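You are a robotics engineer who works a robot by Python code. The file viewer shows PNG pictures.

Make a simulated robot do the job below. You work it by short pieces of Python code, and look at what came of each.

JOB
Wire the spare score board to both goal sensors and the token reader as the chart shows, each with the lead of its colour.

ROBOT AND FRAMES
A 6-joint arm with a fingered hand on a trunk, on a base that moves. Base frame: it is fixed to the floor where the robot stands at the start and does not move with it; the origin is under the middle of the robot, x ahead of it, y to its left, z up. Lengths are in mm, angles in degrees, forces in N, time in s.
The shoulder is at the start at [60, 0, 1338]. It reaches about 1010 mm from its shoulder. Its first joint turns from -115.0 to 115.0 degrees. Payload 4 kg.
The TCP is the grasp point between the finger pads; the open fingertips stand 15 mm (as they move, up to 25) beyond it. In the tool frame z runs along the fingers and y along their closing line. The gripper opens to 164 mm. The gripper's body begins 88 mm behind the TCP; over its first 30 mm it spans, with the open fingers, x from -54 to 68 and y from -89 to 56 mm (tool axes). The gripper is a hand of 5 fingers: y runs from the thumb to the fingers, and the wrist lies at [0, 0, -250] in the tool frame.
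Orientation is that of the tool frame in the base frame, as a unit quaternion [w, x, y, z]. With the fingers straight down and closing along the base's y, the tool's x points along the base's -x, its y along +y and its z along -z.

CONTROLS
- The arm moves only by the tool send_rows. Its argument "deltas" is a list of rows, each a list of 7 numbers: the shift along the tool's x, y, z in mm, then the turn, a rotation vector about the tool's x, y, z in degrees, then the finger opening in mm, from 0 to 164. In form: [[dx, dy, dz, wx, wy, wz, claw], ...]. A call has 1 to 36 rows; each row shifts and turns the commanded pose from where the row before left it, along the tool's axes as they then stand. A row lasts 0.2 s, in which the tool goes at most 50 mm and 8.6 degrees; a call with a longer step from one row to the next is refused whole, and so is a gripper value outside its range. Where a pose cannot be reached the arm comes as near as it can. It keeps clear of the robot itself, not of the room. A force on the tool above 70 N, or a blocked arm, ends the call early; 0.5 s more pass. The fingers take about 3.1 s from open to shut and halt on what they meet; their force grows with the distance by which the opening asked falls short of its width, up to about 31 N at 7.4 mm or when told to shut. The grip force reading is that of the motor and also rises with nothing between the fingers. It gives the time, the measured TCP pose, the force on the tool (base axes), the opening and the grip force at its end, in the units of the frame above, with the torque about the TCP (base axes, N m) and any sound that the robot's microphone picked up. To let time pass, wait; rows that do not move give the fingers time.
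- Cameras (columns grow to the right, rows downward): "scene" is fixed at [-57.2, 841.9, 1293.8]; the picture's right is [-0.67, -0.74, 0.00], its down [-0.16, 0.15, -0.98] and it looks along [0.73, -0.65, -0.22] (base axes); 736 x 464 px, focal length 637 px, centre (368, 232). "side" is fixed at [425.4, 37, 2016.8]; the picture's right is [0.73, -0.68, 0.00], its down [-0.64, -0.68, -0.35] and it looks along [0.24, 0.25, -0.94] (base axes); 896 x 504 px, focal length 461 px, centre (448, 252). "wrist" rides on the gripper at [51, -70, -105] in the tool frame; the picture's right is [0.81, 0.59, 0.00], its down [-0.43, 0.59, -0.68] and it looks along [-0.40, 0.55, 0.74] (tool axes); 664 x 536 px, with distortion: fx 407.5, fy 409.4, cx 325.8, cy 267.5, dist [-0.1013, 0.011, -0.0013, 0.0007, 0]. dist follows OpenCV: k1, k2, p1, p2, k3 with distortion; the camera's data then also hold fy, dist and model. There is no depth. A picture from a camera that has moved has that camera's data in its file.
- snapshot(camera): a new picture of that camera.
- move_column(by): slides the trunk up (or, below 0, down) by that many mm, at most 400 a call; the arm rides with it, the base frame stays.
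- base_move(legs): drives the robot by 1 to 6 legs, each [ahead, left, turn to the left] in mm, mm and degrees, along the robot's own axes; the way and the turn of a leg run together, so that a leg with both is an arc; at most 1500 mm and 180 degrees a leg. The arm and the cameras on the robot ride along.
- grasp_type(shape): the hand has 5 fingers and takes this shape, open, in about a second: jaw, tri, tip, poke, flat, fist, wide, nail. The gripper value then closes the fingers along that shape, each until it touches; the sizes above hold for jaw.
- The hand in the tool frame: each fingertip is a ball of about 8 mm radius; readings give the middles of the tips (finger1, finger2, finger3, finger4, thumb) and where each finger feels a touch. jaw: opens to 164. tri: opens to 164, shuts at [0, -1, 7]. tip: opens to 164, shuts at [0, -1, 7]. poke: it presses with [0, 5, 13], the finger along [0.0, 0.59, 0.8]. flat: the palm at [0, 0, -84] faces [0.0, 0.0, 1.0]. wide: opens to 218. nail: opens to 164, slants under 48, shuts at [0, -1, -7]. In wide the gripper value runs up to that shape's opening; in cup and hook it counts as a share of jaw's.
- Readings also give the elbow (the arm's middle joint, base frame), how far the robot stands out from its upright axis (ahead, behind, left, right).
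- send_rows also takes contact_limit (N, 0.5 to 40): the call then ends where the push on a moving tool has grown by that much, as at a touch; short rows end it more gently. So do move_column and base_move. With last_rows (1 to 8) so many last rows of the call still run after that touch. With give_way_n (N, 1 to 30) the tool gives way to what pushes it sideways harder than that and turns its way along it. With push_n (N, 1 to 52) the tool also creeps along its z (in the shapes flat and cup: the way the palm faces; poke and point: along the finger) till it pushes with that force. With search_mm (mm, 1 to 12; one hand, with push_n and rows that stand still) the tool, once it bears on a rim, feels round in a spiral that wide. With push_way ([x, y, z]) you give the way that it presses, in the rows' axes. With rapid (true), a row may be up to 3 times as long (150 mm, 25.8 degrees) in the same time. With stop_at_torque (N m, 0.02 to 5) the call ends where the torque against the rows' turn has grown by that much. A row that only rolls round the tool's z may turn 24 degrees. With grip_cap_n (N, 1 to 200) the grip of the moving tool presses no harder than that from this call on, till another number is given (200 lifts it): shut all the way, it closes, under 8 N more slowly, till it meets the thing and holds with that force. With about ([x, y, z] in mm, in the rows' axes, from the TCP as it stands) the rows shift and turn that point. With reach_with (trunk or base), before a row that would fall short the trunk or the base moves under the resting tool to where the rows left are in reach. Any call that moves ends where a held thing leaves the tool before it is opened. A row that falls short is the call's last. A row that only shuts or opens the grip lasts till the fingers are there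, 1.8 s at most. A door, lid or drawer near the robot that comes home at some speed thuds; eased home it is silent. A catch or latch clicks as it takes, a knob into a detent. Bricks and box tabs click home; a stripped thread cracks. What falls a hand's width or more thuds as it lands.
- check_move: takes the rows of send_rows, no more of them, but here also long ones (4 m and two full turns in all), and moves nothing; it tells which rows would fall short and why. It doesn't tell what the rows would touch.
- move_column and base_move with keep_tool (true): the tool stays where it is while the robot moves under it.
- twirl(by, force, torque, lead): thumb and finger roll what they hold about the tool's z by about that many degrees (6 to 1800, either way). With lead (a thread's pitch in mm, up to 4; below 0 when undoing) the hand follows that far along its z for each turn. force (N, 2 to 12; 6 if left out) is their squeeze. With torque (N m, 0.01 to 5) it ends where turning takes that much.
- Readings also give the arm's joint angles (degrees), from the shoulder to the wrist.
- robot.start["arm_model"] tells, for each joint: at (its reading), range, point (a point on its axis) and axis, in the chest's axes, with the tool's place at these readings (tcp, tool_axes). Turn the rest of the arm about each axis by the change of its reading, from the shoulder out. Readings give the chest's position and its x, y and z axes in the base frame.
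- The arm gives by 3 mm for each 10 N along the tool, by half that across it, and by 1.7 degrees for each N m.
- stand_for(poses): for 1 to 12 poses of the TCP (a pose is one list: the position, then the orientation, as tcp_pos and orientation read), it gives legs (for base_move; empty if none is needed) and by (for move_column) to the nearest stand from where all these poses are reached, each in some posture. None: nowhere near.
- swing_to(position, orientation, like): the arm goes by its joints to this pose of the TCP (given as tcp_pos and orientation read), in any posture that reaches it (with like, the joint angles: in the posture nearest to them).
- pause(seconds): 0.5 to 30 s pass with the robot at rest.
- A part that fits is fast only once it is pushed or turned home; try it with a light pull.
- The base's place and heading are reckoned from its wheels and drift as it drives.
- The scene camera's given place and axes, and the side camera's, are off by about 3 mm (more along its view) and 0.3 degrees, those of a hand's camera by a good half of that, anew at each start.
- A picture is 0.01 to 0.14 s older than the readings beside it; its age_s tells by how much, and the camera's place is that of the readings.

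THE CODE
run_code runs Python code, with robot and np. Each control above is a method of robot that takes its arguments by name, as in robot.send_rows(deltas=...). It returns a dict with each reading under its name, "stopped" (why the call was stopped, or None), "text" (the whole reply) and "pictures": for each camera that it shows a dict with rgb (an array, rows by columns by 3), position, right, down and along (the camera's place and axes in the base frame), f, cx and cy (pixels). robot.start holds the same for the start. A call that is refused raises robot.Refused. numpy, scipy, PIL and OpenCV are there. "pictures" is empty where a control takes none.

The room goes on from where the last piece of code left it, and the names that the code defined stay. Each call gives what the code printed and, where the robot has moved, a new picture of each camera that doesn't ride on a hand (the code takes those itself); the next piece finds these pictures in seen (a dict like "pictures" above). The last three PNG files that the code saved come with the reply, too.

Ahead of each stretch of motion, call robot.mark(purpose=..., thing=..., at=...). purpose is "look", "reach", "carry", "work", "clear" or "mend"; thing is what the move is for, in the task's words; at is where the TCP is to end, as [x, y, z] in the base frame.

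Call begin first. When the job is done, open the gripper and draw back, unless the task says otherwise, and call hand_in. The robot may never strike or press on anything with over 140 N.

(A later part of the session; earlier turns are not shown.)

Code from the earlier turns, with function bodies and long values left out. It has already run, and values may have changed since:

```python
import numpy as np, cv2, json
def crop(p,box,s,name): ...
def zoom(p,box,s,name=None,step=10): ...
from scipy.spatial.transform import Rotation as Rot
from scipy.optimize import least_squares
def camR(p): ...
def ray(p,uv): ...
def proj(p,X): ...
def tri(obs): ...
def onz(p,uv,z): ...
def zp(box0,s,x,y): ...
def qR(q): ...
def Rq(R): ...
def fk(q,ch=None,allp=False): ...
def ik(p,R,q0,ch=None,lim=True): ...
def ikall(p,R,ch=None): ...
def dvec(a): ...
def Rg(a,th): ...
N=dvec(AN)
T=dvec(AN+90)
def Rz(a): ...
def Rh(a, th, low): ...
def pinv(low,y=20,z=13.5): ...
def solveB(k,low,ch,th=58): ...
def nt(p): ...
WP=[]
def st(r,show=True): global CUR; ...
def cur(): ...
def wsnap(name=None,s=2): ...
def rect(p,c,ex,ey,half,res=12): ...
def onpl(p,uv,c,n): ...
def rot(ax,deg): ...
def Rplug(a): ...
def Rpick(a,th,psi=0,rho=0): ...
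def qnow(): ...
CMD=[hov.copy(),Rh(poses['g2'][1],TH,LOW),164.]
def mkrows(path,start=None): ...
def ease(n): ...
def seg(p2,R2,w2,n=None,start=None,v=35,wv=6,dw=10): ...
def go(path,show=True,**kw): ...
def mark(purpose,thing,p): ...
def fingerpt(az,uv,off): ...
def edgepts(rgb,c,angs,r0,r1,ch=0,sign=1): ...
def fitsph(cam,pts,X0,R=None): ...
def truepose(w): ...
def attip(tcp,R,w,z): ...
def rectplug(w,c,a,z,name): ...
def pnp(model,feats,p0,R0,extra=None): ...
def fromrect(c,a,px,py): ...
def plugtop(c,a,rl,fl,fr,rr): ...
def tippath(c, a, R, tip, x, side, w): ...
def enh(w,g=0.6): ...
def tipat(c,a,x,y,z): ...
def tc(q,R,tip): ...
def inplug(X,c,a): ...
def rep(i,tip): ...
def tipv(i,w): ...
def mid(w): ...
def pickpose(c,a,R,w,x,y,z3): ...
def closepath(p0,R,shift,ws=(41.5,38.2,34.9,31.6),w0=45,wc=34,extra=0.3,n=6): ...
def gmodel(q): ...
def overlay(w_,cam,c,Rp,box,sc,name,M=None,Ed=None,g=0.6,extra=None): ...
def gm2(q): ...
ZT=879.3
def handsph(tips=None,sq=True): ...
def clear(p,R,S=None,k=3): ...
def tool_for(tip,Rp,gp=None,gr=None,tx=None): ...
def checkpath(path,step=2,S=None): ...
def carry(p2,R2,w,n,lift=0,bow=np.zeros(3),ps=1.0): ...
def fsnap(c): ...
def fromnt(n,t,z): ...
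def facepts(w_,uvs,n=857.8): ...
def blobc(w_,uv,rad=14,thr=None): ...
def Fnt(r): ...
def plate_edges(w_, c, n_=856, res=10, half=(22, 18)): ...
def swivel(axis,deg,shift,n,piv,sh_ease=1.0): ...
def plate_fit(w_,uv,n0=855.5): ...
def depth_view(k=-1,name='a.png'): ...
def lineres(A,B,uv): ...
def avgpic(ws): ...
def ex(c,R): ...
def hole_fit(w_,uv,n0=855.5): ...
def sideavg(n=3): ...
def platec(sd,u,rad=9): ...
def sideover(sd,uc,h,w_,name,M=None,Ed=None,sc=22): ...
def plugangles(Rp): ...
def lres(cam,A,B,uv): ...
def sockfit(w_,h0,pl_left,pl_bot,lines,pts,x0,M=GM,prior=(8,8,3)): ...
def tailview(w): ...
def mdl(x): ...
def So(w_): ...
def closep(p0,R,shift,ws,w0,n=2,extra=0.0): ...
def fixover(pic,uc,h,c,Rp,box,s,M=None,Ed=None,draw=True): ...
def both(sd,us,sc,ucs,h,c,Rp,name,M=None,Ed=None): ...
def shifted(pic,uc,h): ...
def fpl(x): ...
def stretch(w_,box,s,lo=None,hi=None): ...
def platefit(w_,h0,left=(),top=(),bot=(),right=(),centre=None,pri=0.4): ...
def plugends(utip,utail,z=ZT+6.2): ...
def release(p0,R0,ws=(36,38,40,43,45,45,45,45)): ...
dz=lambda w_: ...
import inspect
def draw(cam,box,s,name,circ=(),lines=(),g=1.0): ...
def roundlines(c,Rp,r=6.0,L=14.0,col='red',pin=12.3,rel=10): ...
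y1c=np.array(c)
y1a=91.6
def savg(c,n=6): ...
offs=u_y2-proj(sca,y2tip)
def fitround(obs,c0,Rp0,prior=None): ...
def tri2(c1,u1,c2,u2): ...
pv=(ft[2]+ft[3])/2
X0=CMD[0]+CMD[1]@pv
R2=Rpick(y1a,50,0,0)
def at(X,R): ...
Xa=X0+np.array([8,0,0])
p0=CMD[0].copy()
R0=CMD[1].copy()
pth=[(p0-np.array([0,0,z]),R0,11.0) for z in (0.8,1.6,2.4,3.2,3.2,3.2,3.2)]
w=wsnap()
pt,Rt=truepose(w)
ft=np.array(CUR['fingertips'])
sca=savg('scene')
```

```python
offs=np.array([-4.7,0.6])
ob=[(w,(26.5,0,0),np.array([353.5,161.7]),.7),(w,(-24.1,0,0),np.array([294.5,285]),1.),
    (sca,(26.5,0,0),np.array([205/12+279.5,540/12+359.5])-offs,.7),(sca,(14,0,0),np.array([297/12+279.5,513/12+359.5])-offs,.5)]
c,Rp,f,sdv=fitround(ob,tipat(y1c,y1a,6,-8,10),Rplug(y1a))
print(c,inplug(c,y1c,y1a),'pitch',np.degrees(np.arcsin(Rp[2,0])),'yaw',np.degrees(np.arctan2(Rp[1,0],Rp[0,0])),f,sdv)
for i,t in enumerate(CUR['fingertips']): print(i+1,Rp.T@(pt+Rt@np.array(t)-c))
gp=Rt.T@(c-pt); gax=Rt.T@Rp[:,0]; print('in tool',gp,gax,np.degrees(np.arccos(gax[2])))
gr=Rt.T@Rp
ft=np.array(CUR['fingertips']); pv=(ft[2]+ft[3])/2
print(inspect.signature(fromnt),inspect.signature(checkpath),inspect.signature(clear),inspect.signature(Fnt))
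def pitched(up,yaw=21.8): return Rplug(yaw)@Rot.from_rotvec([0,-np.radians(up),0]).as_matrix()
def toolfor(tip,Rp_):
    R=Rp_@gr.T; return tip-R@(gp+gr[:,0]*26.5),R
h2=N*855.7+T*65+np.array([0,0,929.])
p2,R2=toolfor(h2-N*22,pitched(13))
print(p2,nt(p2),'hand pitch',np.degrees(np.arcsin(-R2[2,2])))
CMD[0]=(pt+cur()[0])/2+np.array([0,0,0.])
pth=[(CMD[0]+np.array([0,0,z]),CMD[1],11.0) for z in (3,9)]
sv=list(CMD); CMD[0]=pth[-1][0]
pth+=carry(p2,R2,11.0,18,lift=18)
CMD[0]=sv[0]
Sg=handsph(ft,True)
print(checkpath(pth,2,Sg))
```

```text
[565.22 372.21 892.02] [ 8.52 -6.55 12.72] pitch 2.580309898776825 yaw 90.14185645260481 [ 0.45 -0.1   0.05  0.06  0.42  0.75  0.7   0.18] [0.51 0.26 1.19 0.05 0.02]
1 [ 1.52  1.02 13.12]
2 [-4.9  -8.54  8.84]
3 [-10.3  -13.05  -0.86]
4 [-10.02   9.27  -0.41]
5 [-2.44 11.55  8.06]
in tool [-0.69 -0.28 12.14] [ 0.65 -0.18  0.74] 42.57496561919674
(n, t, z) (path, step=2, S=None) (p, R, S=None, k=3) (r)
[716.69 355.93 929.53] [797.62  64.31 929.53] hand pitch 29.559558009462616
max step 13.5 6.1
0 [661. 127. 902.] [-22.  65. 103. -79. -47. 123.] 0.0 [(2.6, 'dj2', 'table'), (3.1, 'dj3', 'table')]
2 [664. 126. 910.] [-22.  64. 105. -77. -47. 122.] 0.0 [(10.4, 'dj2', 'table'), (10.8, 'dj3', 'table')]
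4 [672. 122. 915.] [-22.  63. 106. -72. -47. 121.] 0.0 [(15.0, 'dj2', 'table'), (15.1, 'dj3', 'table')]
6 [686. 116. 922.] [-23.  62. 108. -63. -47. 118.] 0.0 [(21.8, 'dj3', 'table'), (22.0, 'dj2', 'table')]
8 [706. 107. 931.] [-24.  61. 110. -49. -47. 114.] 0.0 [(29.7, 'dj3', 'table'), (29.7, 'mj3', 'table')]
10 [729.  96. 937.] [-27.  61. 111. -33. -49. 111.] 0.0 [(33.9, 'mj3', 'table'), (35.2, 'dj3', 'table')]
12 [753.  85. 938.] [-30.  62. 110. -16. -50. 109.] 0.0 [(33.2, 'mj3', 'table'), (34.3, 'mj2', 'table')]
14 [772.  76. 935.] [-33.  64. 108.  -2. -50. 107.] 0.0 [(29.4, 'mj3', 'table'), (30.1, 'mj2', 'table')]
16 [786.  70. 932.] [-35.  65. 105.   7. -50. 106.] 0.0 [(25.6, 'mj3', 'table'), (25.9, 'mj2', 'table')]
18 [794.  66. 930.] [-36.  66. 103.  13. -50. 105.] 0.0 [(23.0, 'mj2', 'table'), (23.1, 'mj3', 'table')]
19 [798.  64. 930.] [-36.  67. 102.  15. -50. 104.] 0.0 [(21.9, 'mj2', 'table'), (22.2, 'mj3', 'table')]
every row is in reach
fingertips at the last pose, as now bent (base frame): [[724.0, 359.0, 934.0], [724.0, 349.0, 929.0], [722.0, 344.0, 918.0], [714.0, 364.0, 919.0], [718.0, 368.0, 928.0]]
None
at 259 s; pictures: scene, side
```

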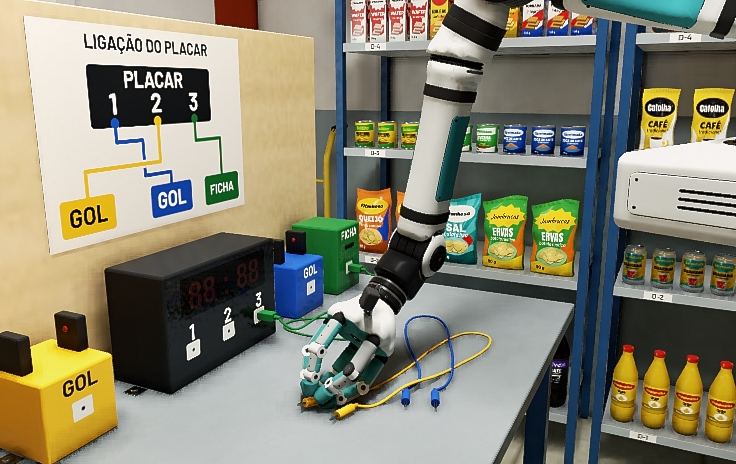

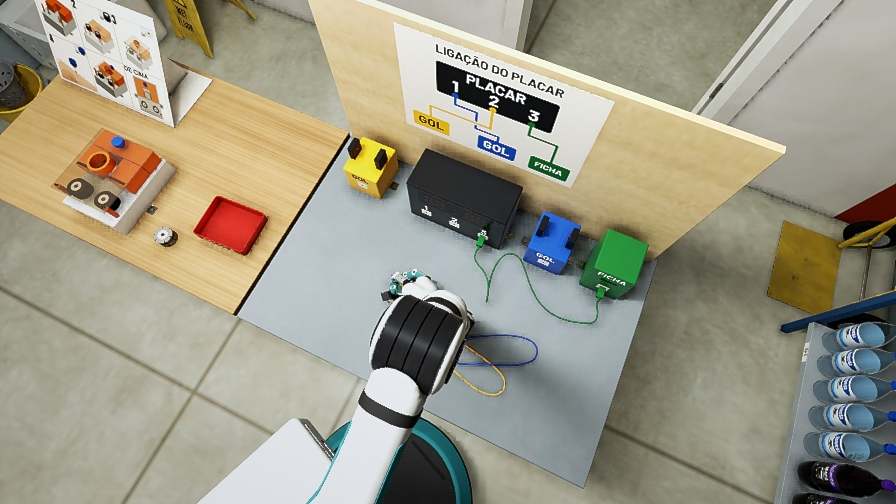

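```python
Rp=pitched(10,92.5); c=pt+Rt@pv+Rp@np.array([9,0,-3.5])
print(proj(w,c+Rp[:,0]*26.5),proj(w,c-Rp[:,0]*24.1))
gp=Rt.T@(c-pt); gr=Rt.T@Rp
p2,R2=toolfor(h2-N*22,pitched(10))
print(p2,nt(p2),'hand pitch',np.degrees(np.arcsin(-R2[2,2])))
pth=[(CMD[0]+np.array([0,0,z]),CMD[1],11.0) for z in (3,9)]
sv=list(CMD); CMD[0]=pth[-1][0]
pth+=carry(p2,R2,11.0,20,lift=18)
CMD[0]=sv[0]
checkpath(pth,5,Sg)
mark('carry','yellow lead plug to score board socket 2',p2)
r=go(pth)
w=wsnap()
pt,Rt=truepose(w); print(pt,CMD[0])
zoom(enh(w,.6),(200,80,460,320),4,'a.png')
ft=np.array(CUR['fingertips']); print('d34',np.linalg.norm(ft[2]-ft[3]))
sca=savg('scene'); sda=savg('side')
draw(sca,(205,305,295,365),12,'b.png',g=.6);
draw(sda,(425,205,480,260),16,'c.png',g=.6);
```

```text
[354.22 164.34] [293.44 288.5 ]
[717.65 358.29 935.61] [799.38  66.15 935.61] hand pitch 39.97594369443507
max step 12.4 5.6
0 [661. 127. 902.] [-22.  65. 103. -79. -47. 123.] 0.0 [(2.6, 'dj2', 'table'), (3.1, 'dj3', 'table')]
5 [676. 121. 917.] [-23.  62. 107. -70. -46. 121.] 0.0 [(17.6, 'dj2', 'table'), (18.1, 'dj3', 'table')]
10 [719. 102. 937.] [-26.  59. 111. -42. -42. 117.] 0.0 [(37.5, 'dj2', 'table'), (38.0, 'dj3', 'table')]
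15 [770.  79. 941.] [-33.  59. 108.  -3. -37. 109.] 0.0 [(41.2, 'dj2', 'table'), (41.6, 'dj3', 'table')]
20 [797.  67. 936.] [-36.  61. 102.  19. -34. 101.] 0.0 [(36.5, 'dj2', 'table'), (36.9, 'dj3', 'table')]
21 [799.  66. 936.] [-37.  62. 101.  22. -34. 100.] 0.0 [(35.9, 'dj2', 'table'), (36.3, 'dj3', 'table')]
every row is in reach
fingertips at the last pose, as now bent (base frame): [[726.0, 362.0, 939.0], [724.0, 351.0, 934.0], [721.0, 346.0, 925.0], [713.0, 366.0, 925.0], [719.0, 370.0, 934.0]]
t 264.2 tcp [716.8, 356.6, 933.6] nt [797.97  64.9  933.6 ] F [0.6, -0.1, -0.3] M [0.02, 0.02, -0.01] w 14.3 gf 7.7 stop None
  q [-36.4, 61.3, 0.0, 101.8, 21.5, -33.8, 99.8] chest [92.2, 1.9, 1338.2]
  err [-0.85 -1.69 -2.01] [-0.13  0.21  0.29] tips [[9.2, -4.5, 4.4], [4.8, 6.8, 2.4], [-4.2, 13.7, 5.5], [-11.8, -5.7, 5.7], [0.0, -12.7, 5.1]]
  >> touch: [-, -, [-4.5, 10.2, 5.9], [-8.3, -4.6, 6.5], -]
  >> joints allow a turn about the tool's z of: [70.0, -270.0]
wrist pic 76
[716.67 358.06 933.09] [717.65 358.29 935.61]
d34 20.836506425022407
at 264 s; pictures: scene, side, a.png, b.png, c.png
```

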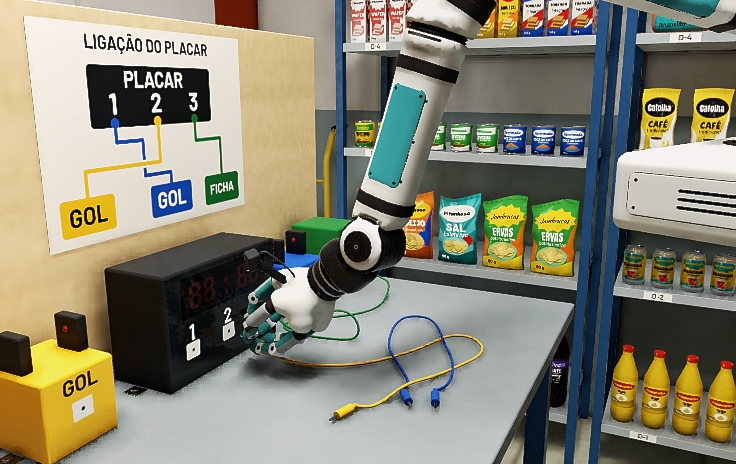

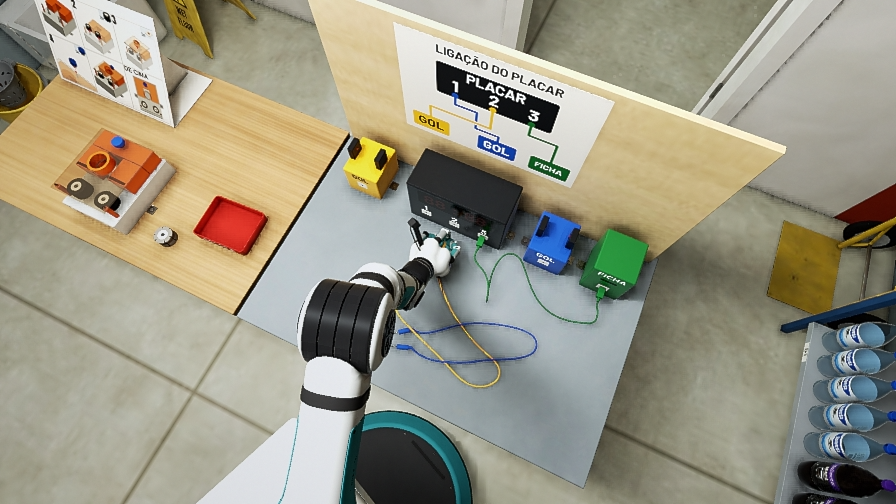

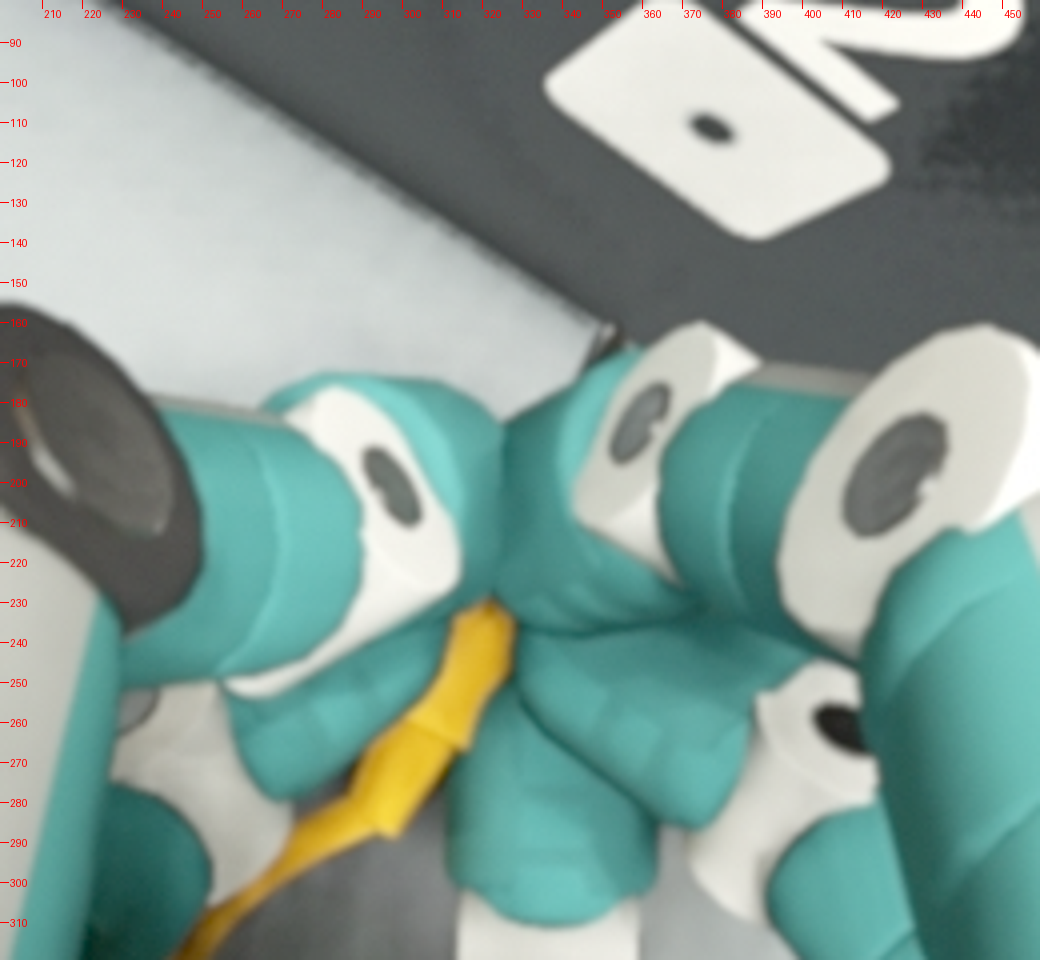

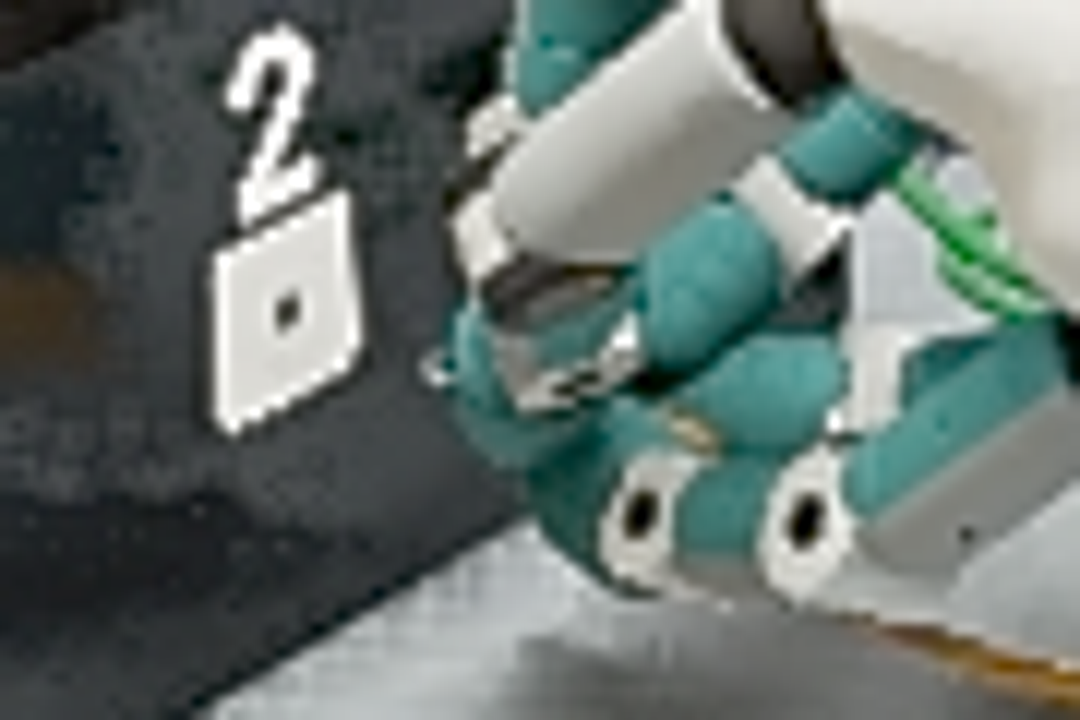

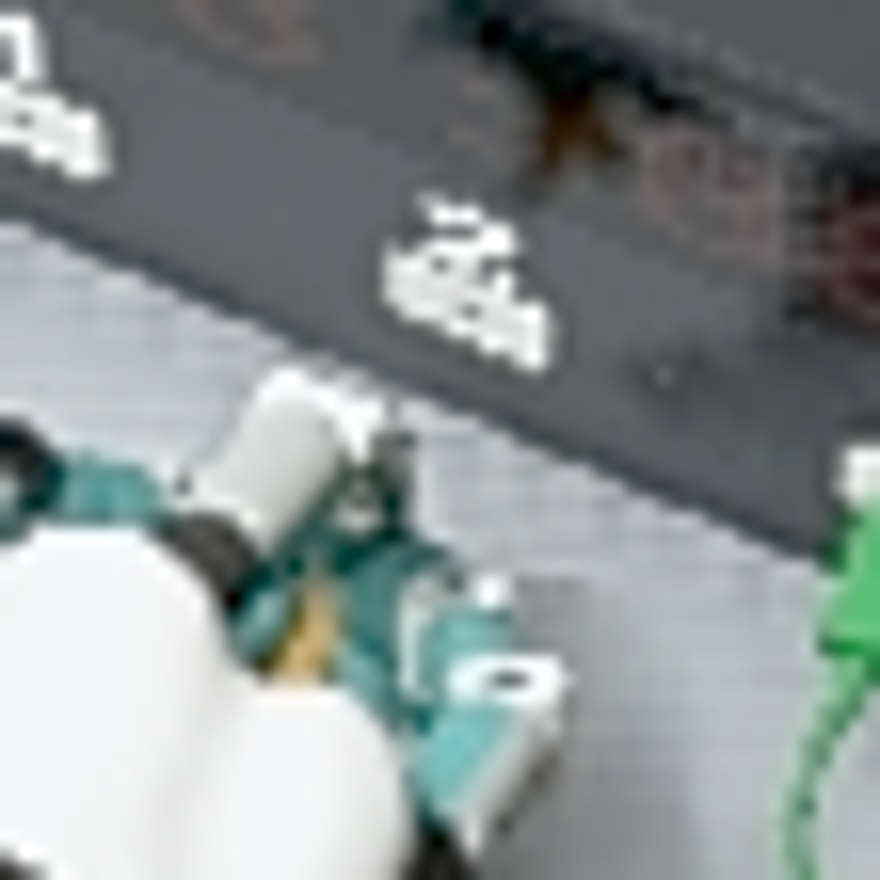

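```python
def wavg(n=4):
    s=[robot.snapshot(camera='wrist') for _ in range(n)]
    o=dict(WP[-1]); o['rgb']=np.mean([x['pictures']['wrist']['rgb'].astype(float) for x in s],0).astype(np.uint8); return o
wa=wavg()
sca=savg('scene',10)
zoom(enh(wa,.6),(325,95,405,185),11,'a.png',step=5)
zoom(enh(sca,.6),(220,320,255,345),30,'b.png',step=2)
print(np.round(sca['rgb'][331:341,237:246].mean(2)).astype(int))
print(np.round(sca['rgb'][326:336,224:234].mean(2)).astype(int))
```

```text
[[ 23  23  29  30  27  25 110  99  36]
 [ 20  25  30  33  25  26 119  83  76]
 [ 20  22  23  25  26  35 103  61  55]
 [ 20  26  19  42  73  47 104  69  47]
 [ 26  26  24  98  69  15  87  77  47]
 [ 30  29  22  66 183  93  69  63  54]
 [ 32  27  25  21  37  17  40  58  52]
 [ 28  29  31  28  24  26  42  30  46]
 [ 32  28  30  26  26  32  47  43  36]
 [ 31  31  30  30  27  23  38  45  45]]
[[227 209 199 197 197 197 197 192 198 232]
 [205 199 197 197 198 200 199 200 199 226]
 [201 196 193 198 204 195 196 195 198 215]
 [200 196 196 209 165 110 208 196 197 213]
 [199 195 199 212  39  30 213 198 197 209]
 [199 196 200 204  26  50 214 194 194 203]
 [198 194 196 207 102 183 202 192 195 201]
 [197 194 193 199 202 201 192 190 192 204]
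 [198 193 192 194 187 192 190 193 199 221]
 [200 194 194 185 185 188 188 197 214 247]]
at 264 s; pictures: a.png, b.png
```

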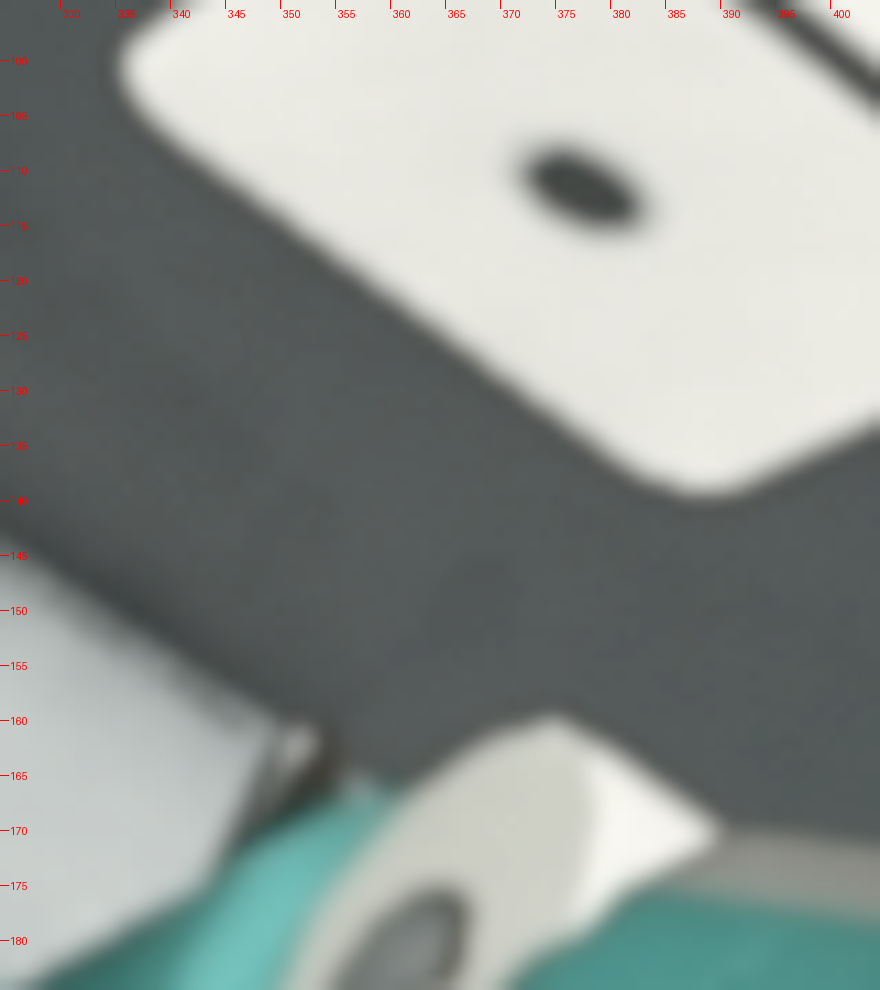

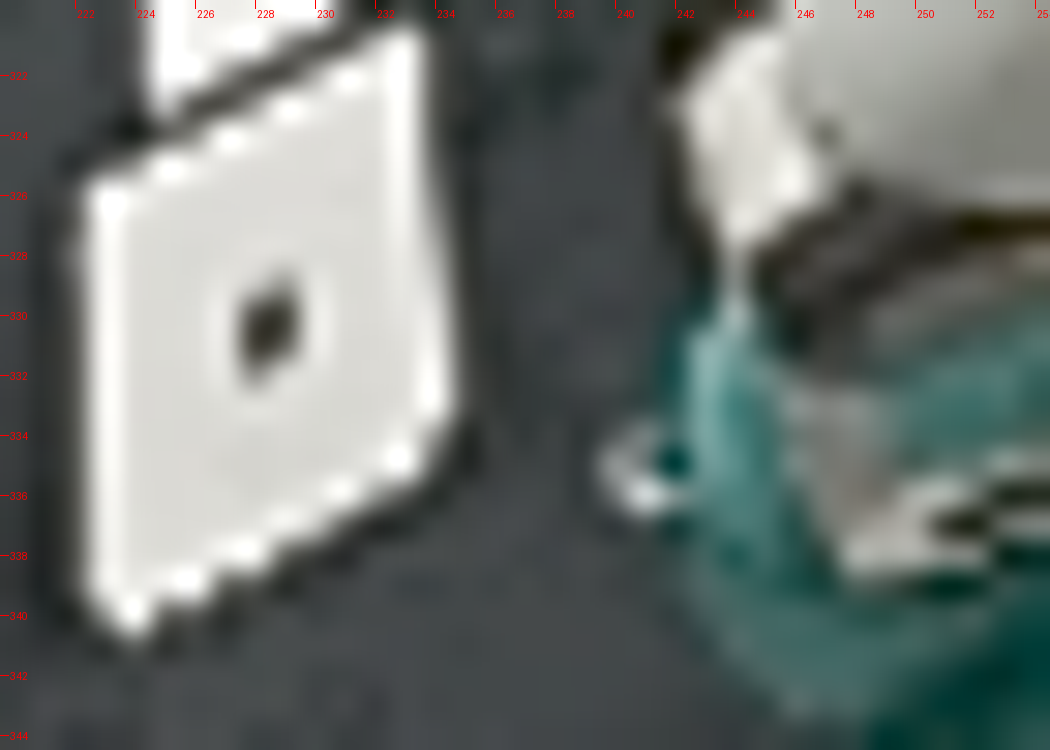

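```python
H,f=tri2(w,np.array([377.3,111.9]),sca,np.array([228.5,330.45])); print('hole',nt(H),f)
def onray(cam,u,ptn,nrm):
    o=np.array(cam['position']); d=onz(cam,u,0)-o; return o+d*((ptn-o)@nrm)/(d@nrm)
Hw=onray(w,(377.3,111.9),N*855.7,N); print('hole on face',nt(Hw))
offs=np.array([228.5,330.45])-proj(sca,Hw); print(offs)
Tc,f=tri2(w,np.array([351.3,163.5]),sca,np.array([240.9,335.1])-offs); print('tip centre',nt(Tc),f,'rel',nt(Tc)-nt(Hw))
print('in tool',Rt.T@(Tc-pt),'model',gp+gr[:,0]*24.8)
pvw=pt+Rt@((ft[2]+ft[3])/2); print('pinch',nt(pvw))
d=Tc-pvw; print(np.linalg.norm(d),np.degrees(np.arcsin(d[2]/np.linalg.norm(d))))
ob=[(w,(24.8,0,0),np.array([351.3,163.5]),.5),(w,(-24.1,0,0),np.array([294.3,283.5]),1.),(sca,(24.8,0,0),np.array([240.9,335.1])-offs,.3)]
for off_ in (1,3,5):
    pri=lambda c,Rp:[((Rp.T@(pvw-c))[2]-off_)/.3]
    c,Rp,f,sdv=fitround(ob,pt+Rt@gp,Rt@gr,pri)
    print(off_,nt(c),'pitch',np.degrees(np.arcsin(Rp[2,0])),'yaw',np.degrees(np.arctan2(Rp[1,0],Rp[0,0])),f,Rp.T@(pvw-c))
```

```text
hole [856.68  65.22 927.11] [ 0.12 -1.01  3.97  1.61]
hole on face [855.7   65.45 927.91]
[-4.36 -1.28]
tip centre [833.18  65.73 924.59] [ 0.    0.13 -0.54 -0.11] rel [-22.52   0.27  -3.33]
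in tool [15.25 -4.83 32.04] model [15.11 -4.24 29.46]
pinch [796.93  64.95 922.72]
36.29816121060782 2.9415850103653822
1 [808.27  66.2  922.67] pitch 4.823013381408381 yaw 20.823457142766298 [-0.14  0.79  0.15 -0.29 -1.54 -0.59  0.03] [-11.27  -1.45   1.01]
3 [808.48  65.66 921.28] pitch 7.817958060781734 yaw 21.95718865283058 [-0.07  0.74  0.08 -0.17 -1.59 -0.45  0.  ] [-11.25  -0.69   3.  ]
5 [808.7   65.14 919.93] pitch 11.025482562081466 yaw 23.207102650553217 [-0.1   0.78  0.12 -0.27 -1.57 -0.47 -0.02] [-11.01   0.06   4.99]
at 264 s; pictures: none, as the robot has not moved
```

```python
c,Rp,f,sdv=fitround(ob,pt+Rt@gp,Rt@gr,lambda c,Rp:[((Rp.T@(pvw-c))[2]-3)/.3])
gp=Rt.T@(c-pt); gr=Rt.T@Rp
p0=CMD[0].copy(); R0=CMD[1].copy()
p1=p0+N*18-T*0.3+np.array([0,0,3.3])
mark('carry','yellow lead plug to score board socket 2',p1)
r=go(seg(p1,R0,11.0,n=4)+[(p1,R0,11.0)])
w=wsnap(); pt,Rt=truepose(w)
wa=wavg(); sca=savg('scene',10)
zoom(enh(wa,.6),(315,125,395,205),11,'a.png',step=5)
zoom(enh(sca,.6),(218,318,253,343),30,'b.png',step=2)
print(np.round(sca['rgb'][326:336,224:236].mean(2)).astype(int))
```

```text
t 265.4 tcp [735.9, 362.9, 937.9] nt [818.04  63.66 937.9 ] F [0.4, -0.6, -0.1] M [0.01, -0.03, 0.04] w 14.3 gf 8.4 stop None
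  q [-35.7, 61.9, 0.0, 98.8, 22.1, -31.4, 98.4] chest [92.3, 1.9, 1338.2]
  err [ 1.43 -1.79 -1.01] [-0.13  0.21  0.29] tips [[9.2, -4.5, 4.4], [4.8, 6.8, 2.4], [-5.2, 14.2, 6.3], [-11.8, -5.7, 5.7], [0.0, -12.7, 5.1]]
  >> touch: [-, -, [-3.7, 9.8, 6.3], [-8.8, -3.6, 6.3], -]
  >> joints allow a turn about the tool's z of: [70.0, -270.0]
wrist pic 77
[[193 174 166 169 172 172 171 165 168 174 135  51]
 [178 173 165 171 170 163 168 159 172 120 110  96]
 [171 170 167 168 170 151 163 173 174 100 100  82]
 [171 166 168 179 126  80 180 181 178  98 116  76]
 [172 164 166 177  29  19 165  52  78  78 102  75]
 [172 164 165 163  17  39 190  40  41  59  83  89]
 [172 165 164 173  68 143 171 178 188  45  55  82]
 [172 166 161 167 160 159 150 171 195  45  34  41]
 [172 161 158 158 151 150 153 163 180 119  42  39]
 [177 167 165 161 157 158 156 174 187 182  55  45]]
at 266 s; pictures: scene, side, a.png, b.png
```

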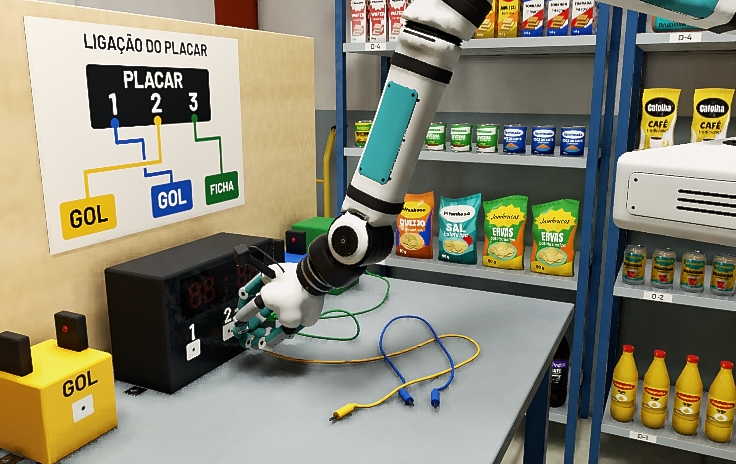

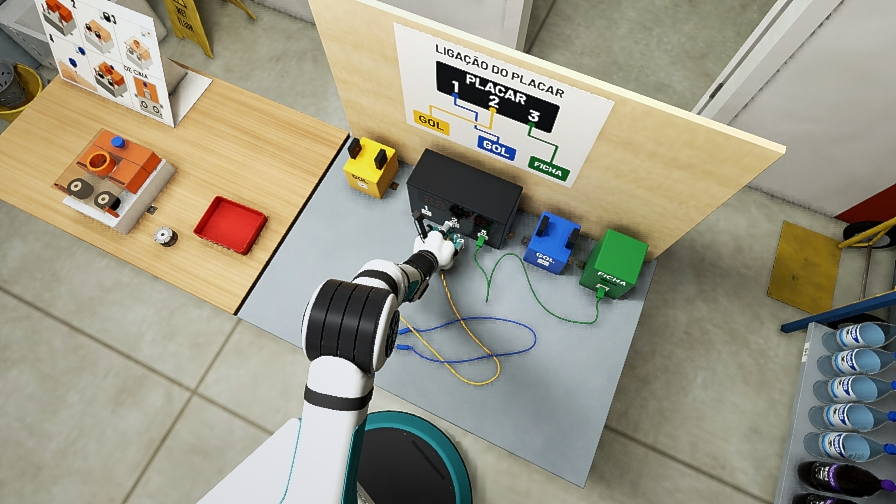

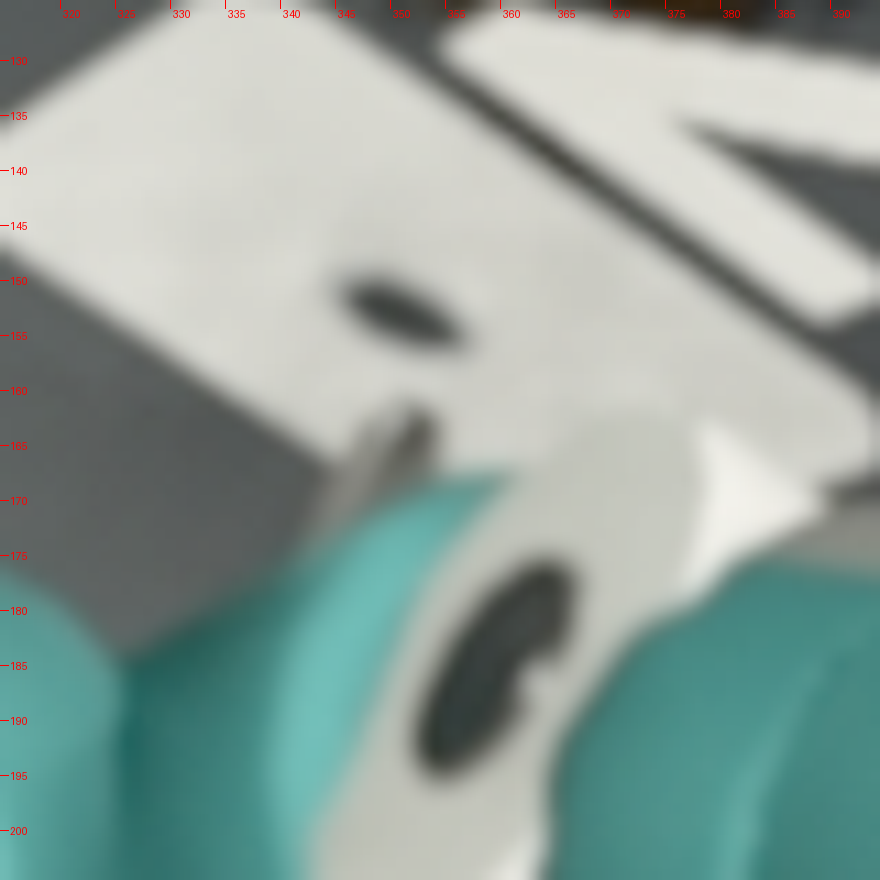

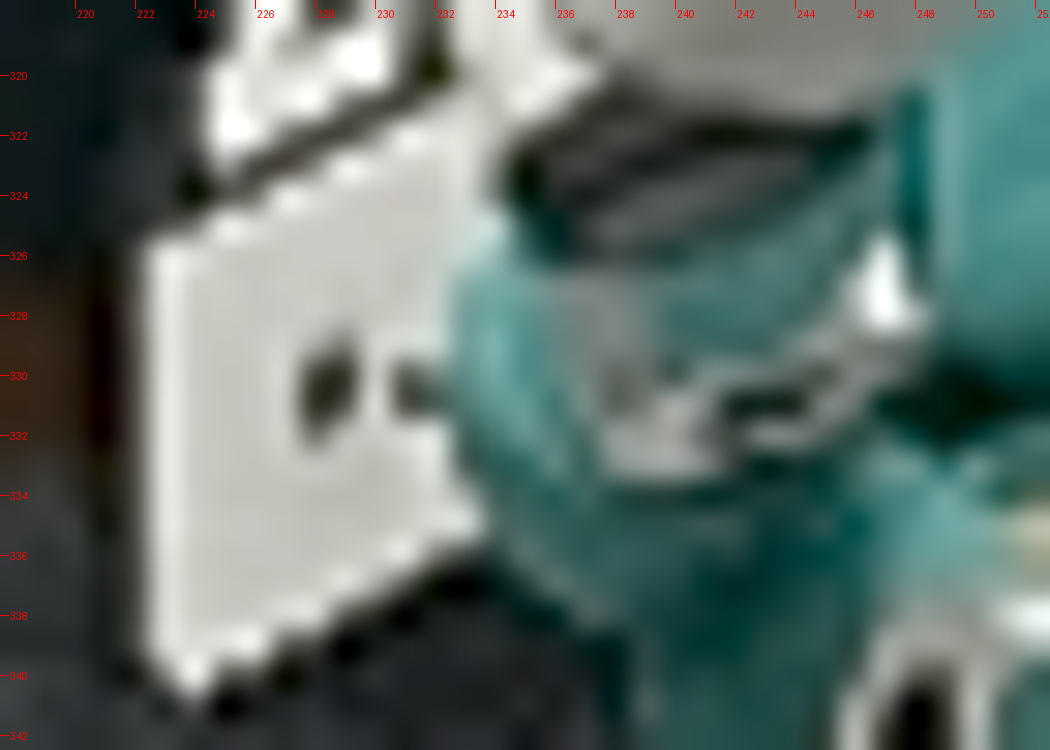

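```python
def relto(w,uh,ut,sc_,sh,st_,nface=855.7):
    Hw=onray(w,uh,N*nface,N); offs=np.array(sh)-proj(sc_,Hw)
    Tc,f=tri2(w,np.array(ut),sc_,np.array(st_)-offs)
    print('hole',nt(Hw),'offs',offs,'tip centre rel',nt(Tc)-nt(Hw),'res',f)
    return Hw,Tc
Hw,Tc=relto(w,(351,153),(350.3,164.8),sca,(228.5,330.45),(231.4,330.5))
print('model',nt(pt+Rt@(gp+gr[:,0]*24.8))-nt(Hw))
```

```text
hole [855.7   65.29 927.54] offs [-4.44 -1.47] tip centre rel [-4.35 -1.5   0.16] res [ 0.    0.01 -0.02 -0.  ]
model [-4.36 -1.3   1.2 ]
at 266 s; pictures: none, as the robot has not moved
```

```python
p0=CMD[0].copy(); R0=CMD[1].copy()
p1=p0+T*1.5+N*0.8+np.array([0,0,-0.3])
mark('work','yellow lead plug into score board socket 2',p1+N*9)
pth=[(p1,R0,11.0)]*2+[(p1+N*k,R0,11.0) for k in np.arange(1,10.1,1.0)]+[(p1+N*10,R0,11.0)]*2
r=go(pth,contact_limit=3.0)
print('F nt',Fnt(r))
w=wsnap(); pt,Rt=truepose(w)
wa=wavg(); sca=savg('scene',6)
zoom(enh(wa,.6),(270,130,400,300),6,'a.png',step=10)
zoom(enh(sca,.6),(218,318,263,348),24,'b.png',step=2)
print('model',nt(pt+Rt@(gp+gr[:,0]*26.5))-nt(Hw))
```

```text
t 268.6 tcp [739.8, 366.5, 937.1] nt [823.    65.55 937.1 ] F [-1.5, -0.8, 0.5] M [0.03, 0.02, -0.05] w 14.4 gf 8.0 stop stopped in row 10: the force on the tool changed by as much as was asked; the commanded pose now lies on the row's line, as far along as the tool got
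  q [-35.8, 62.5, 0.0, 97.4, 22.6, -30.7, 97.9] chest [92.1, 1.9, 1338.2]
  err [-4.14 -3.6  -1.51] [-0.24  0.32  0.26] tips [[9.2, -4.5, 4.4], [4.8, 6.8, 2.4], [-5.2, 14.2, 6.3], [-11.8, -5.7, 5.7], [0.3, -12.1, 3.8]]
  >> touch: [-, -, [-5.1, 10.6, 5.8], [-9.3, -3.0, 7.0], -]
  >> joints allow a turn about the tool's z of: [70.0, -270.0]
  >> stopped in row 10: the force on the tool changed by as much as was asked; the commanded pose now lies on the row's line, as far along as the tool got
F nt [-1.69 -0.19  0.5 ] M nt [ 0.04  0.01 -0.05]
F nt None
wrist pic 78
model [ 2.92  1.06 -0.45]
at 269 s; pictures: scene, side, a.png, b.png
```

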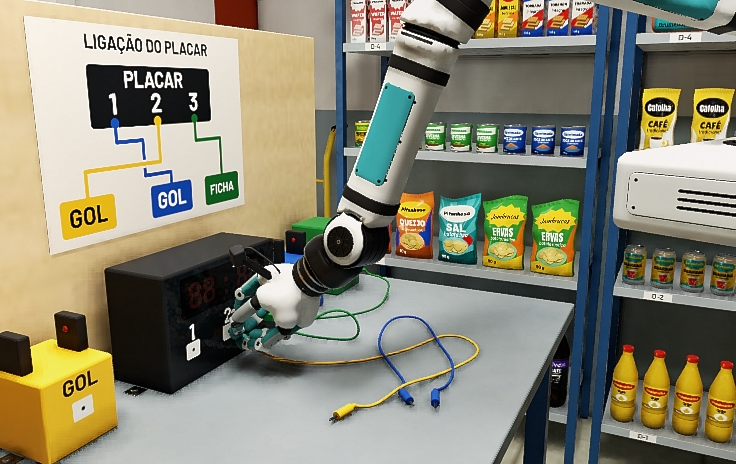

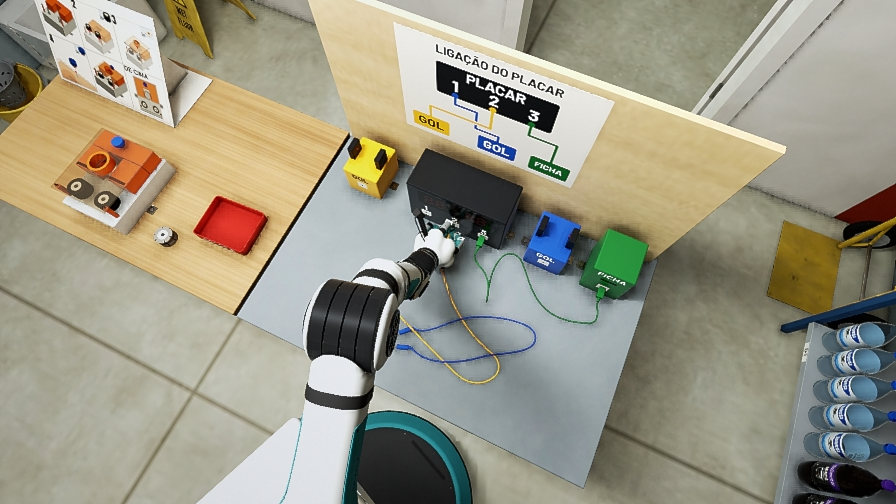

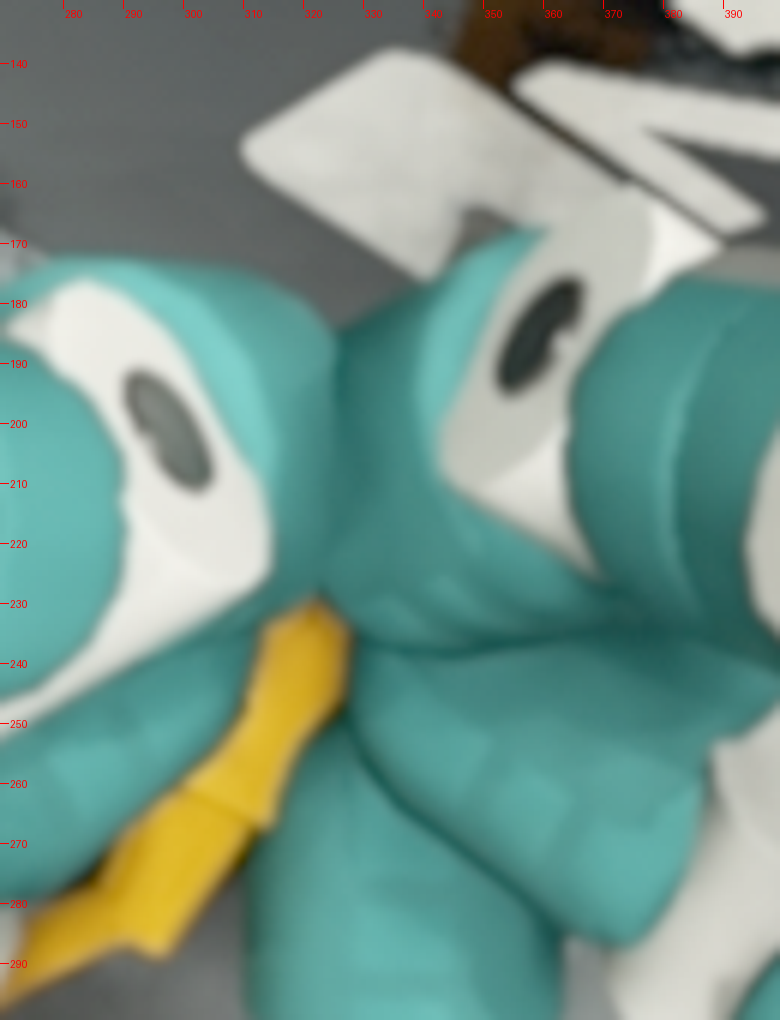

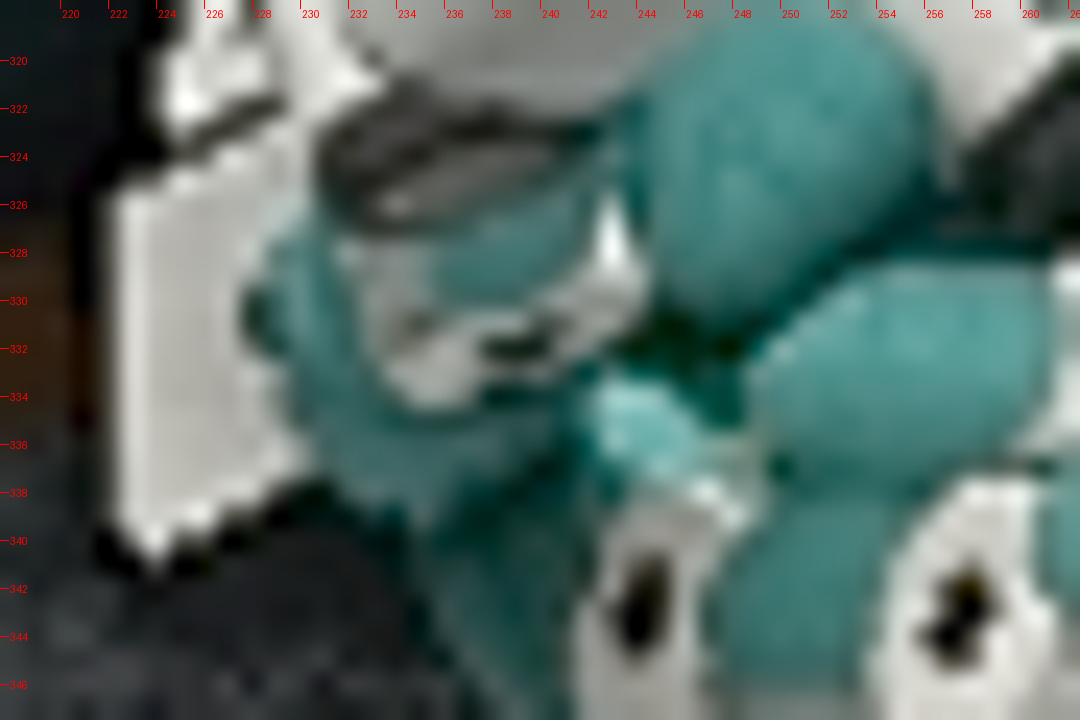

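```python
p0=CMD[0].copy(); R0=CMD[1].copy()
pth=[(p0+N*k,R0,11.0) for k in (1,2,3,4)]+[(p0+N*4,R0,11.0)]*3
r=go(pth,contact_limit=6.0)
Fnt(r)
w=wsnap(); pt,Rt=truepose(w)
wa=wavg()
zoom(enh(wa,.6),(270,130,400,300),6,'a.png',step=10)
print('model',nt(pt+Rt@(gp+gr[:,0]*26.5))-nt(Hw))
```

```text
t 270.1 tcp [741.7, 368.5, 936.6] nt [825.51  66.7  936.6 ] F [-4.5, -1.9, -0.3] M [-0.01, 0.04, 0.0] w 14.4 gf 8.2 stop None
  q [-35.7, 62.6, 0.0, 96.9, 22.9, -30.0, 97.5] chest [91.8, 1.8, 1338.2]
  err [-1.81  0.51 -0.5 ] [-0.08  0.27 -0.12] tips [[9.2, -4.5, 4.4], [4.8, 6.8, 2.4], [-5.2, 14.2, 6.3], [-11.8, -5.7, 5.7], [0.3, -12.1, 3.8]]
  >> mean force: [-4.11, -1.55, -0.49]
  >> touch: [-, -, [-4.4, 10.3, 7.5], [-9.8, -3.2, 9.2], -]
  >> joints allow a turn about the tool's z of: [70.0, -270.0]
F nt [-4.39  0.09 -0.49] M nt [0.01 0.04 0.  ]
wrist pic 79
model [ 4.37 -0.13  0.63]
at 270 s; pictures: scene, side, a.png
```

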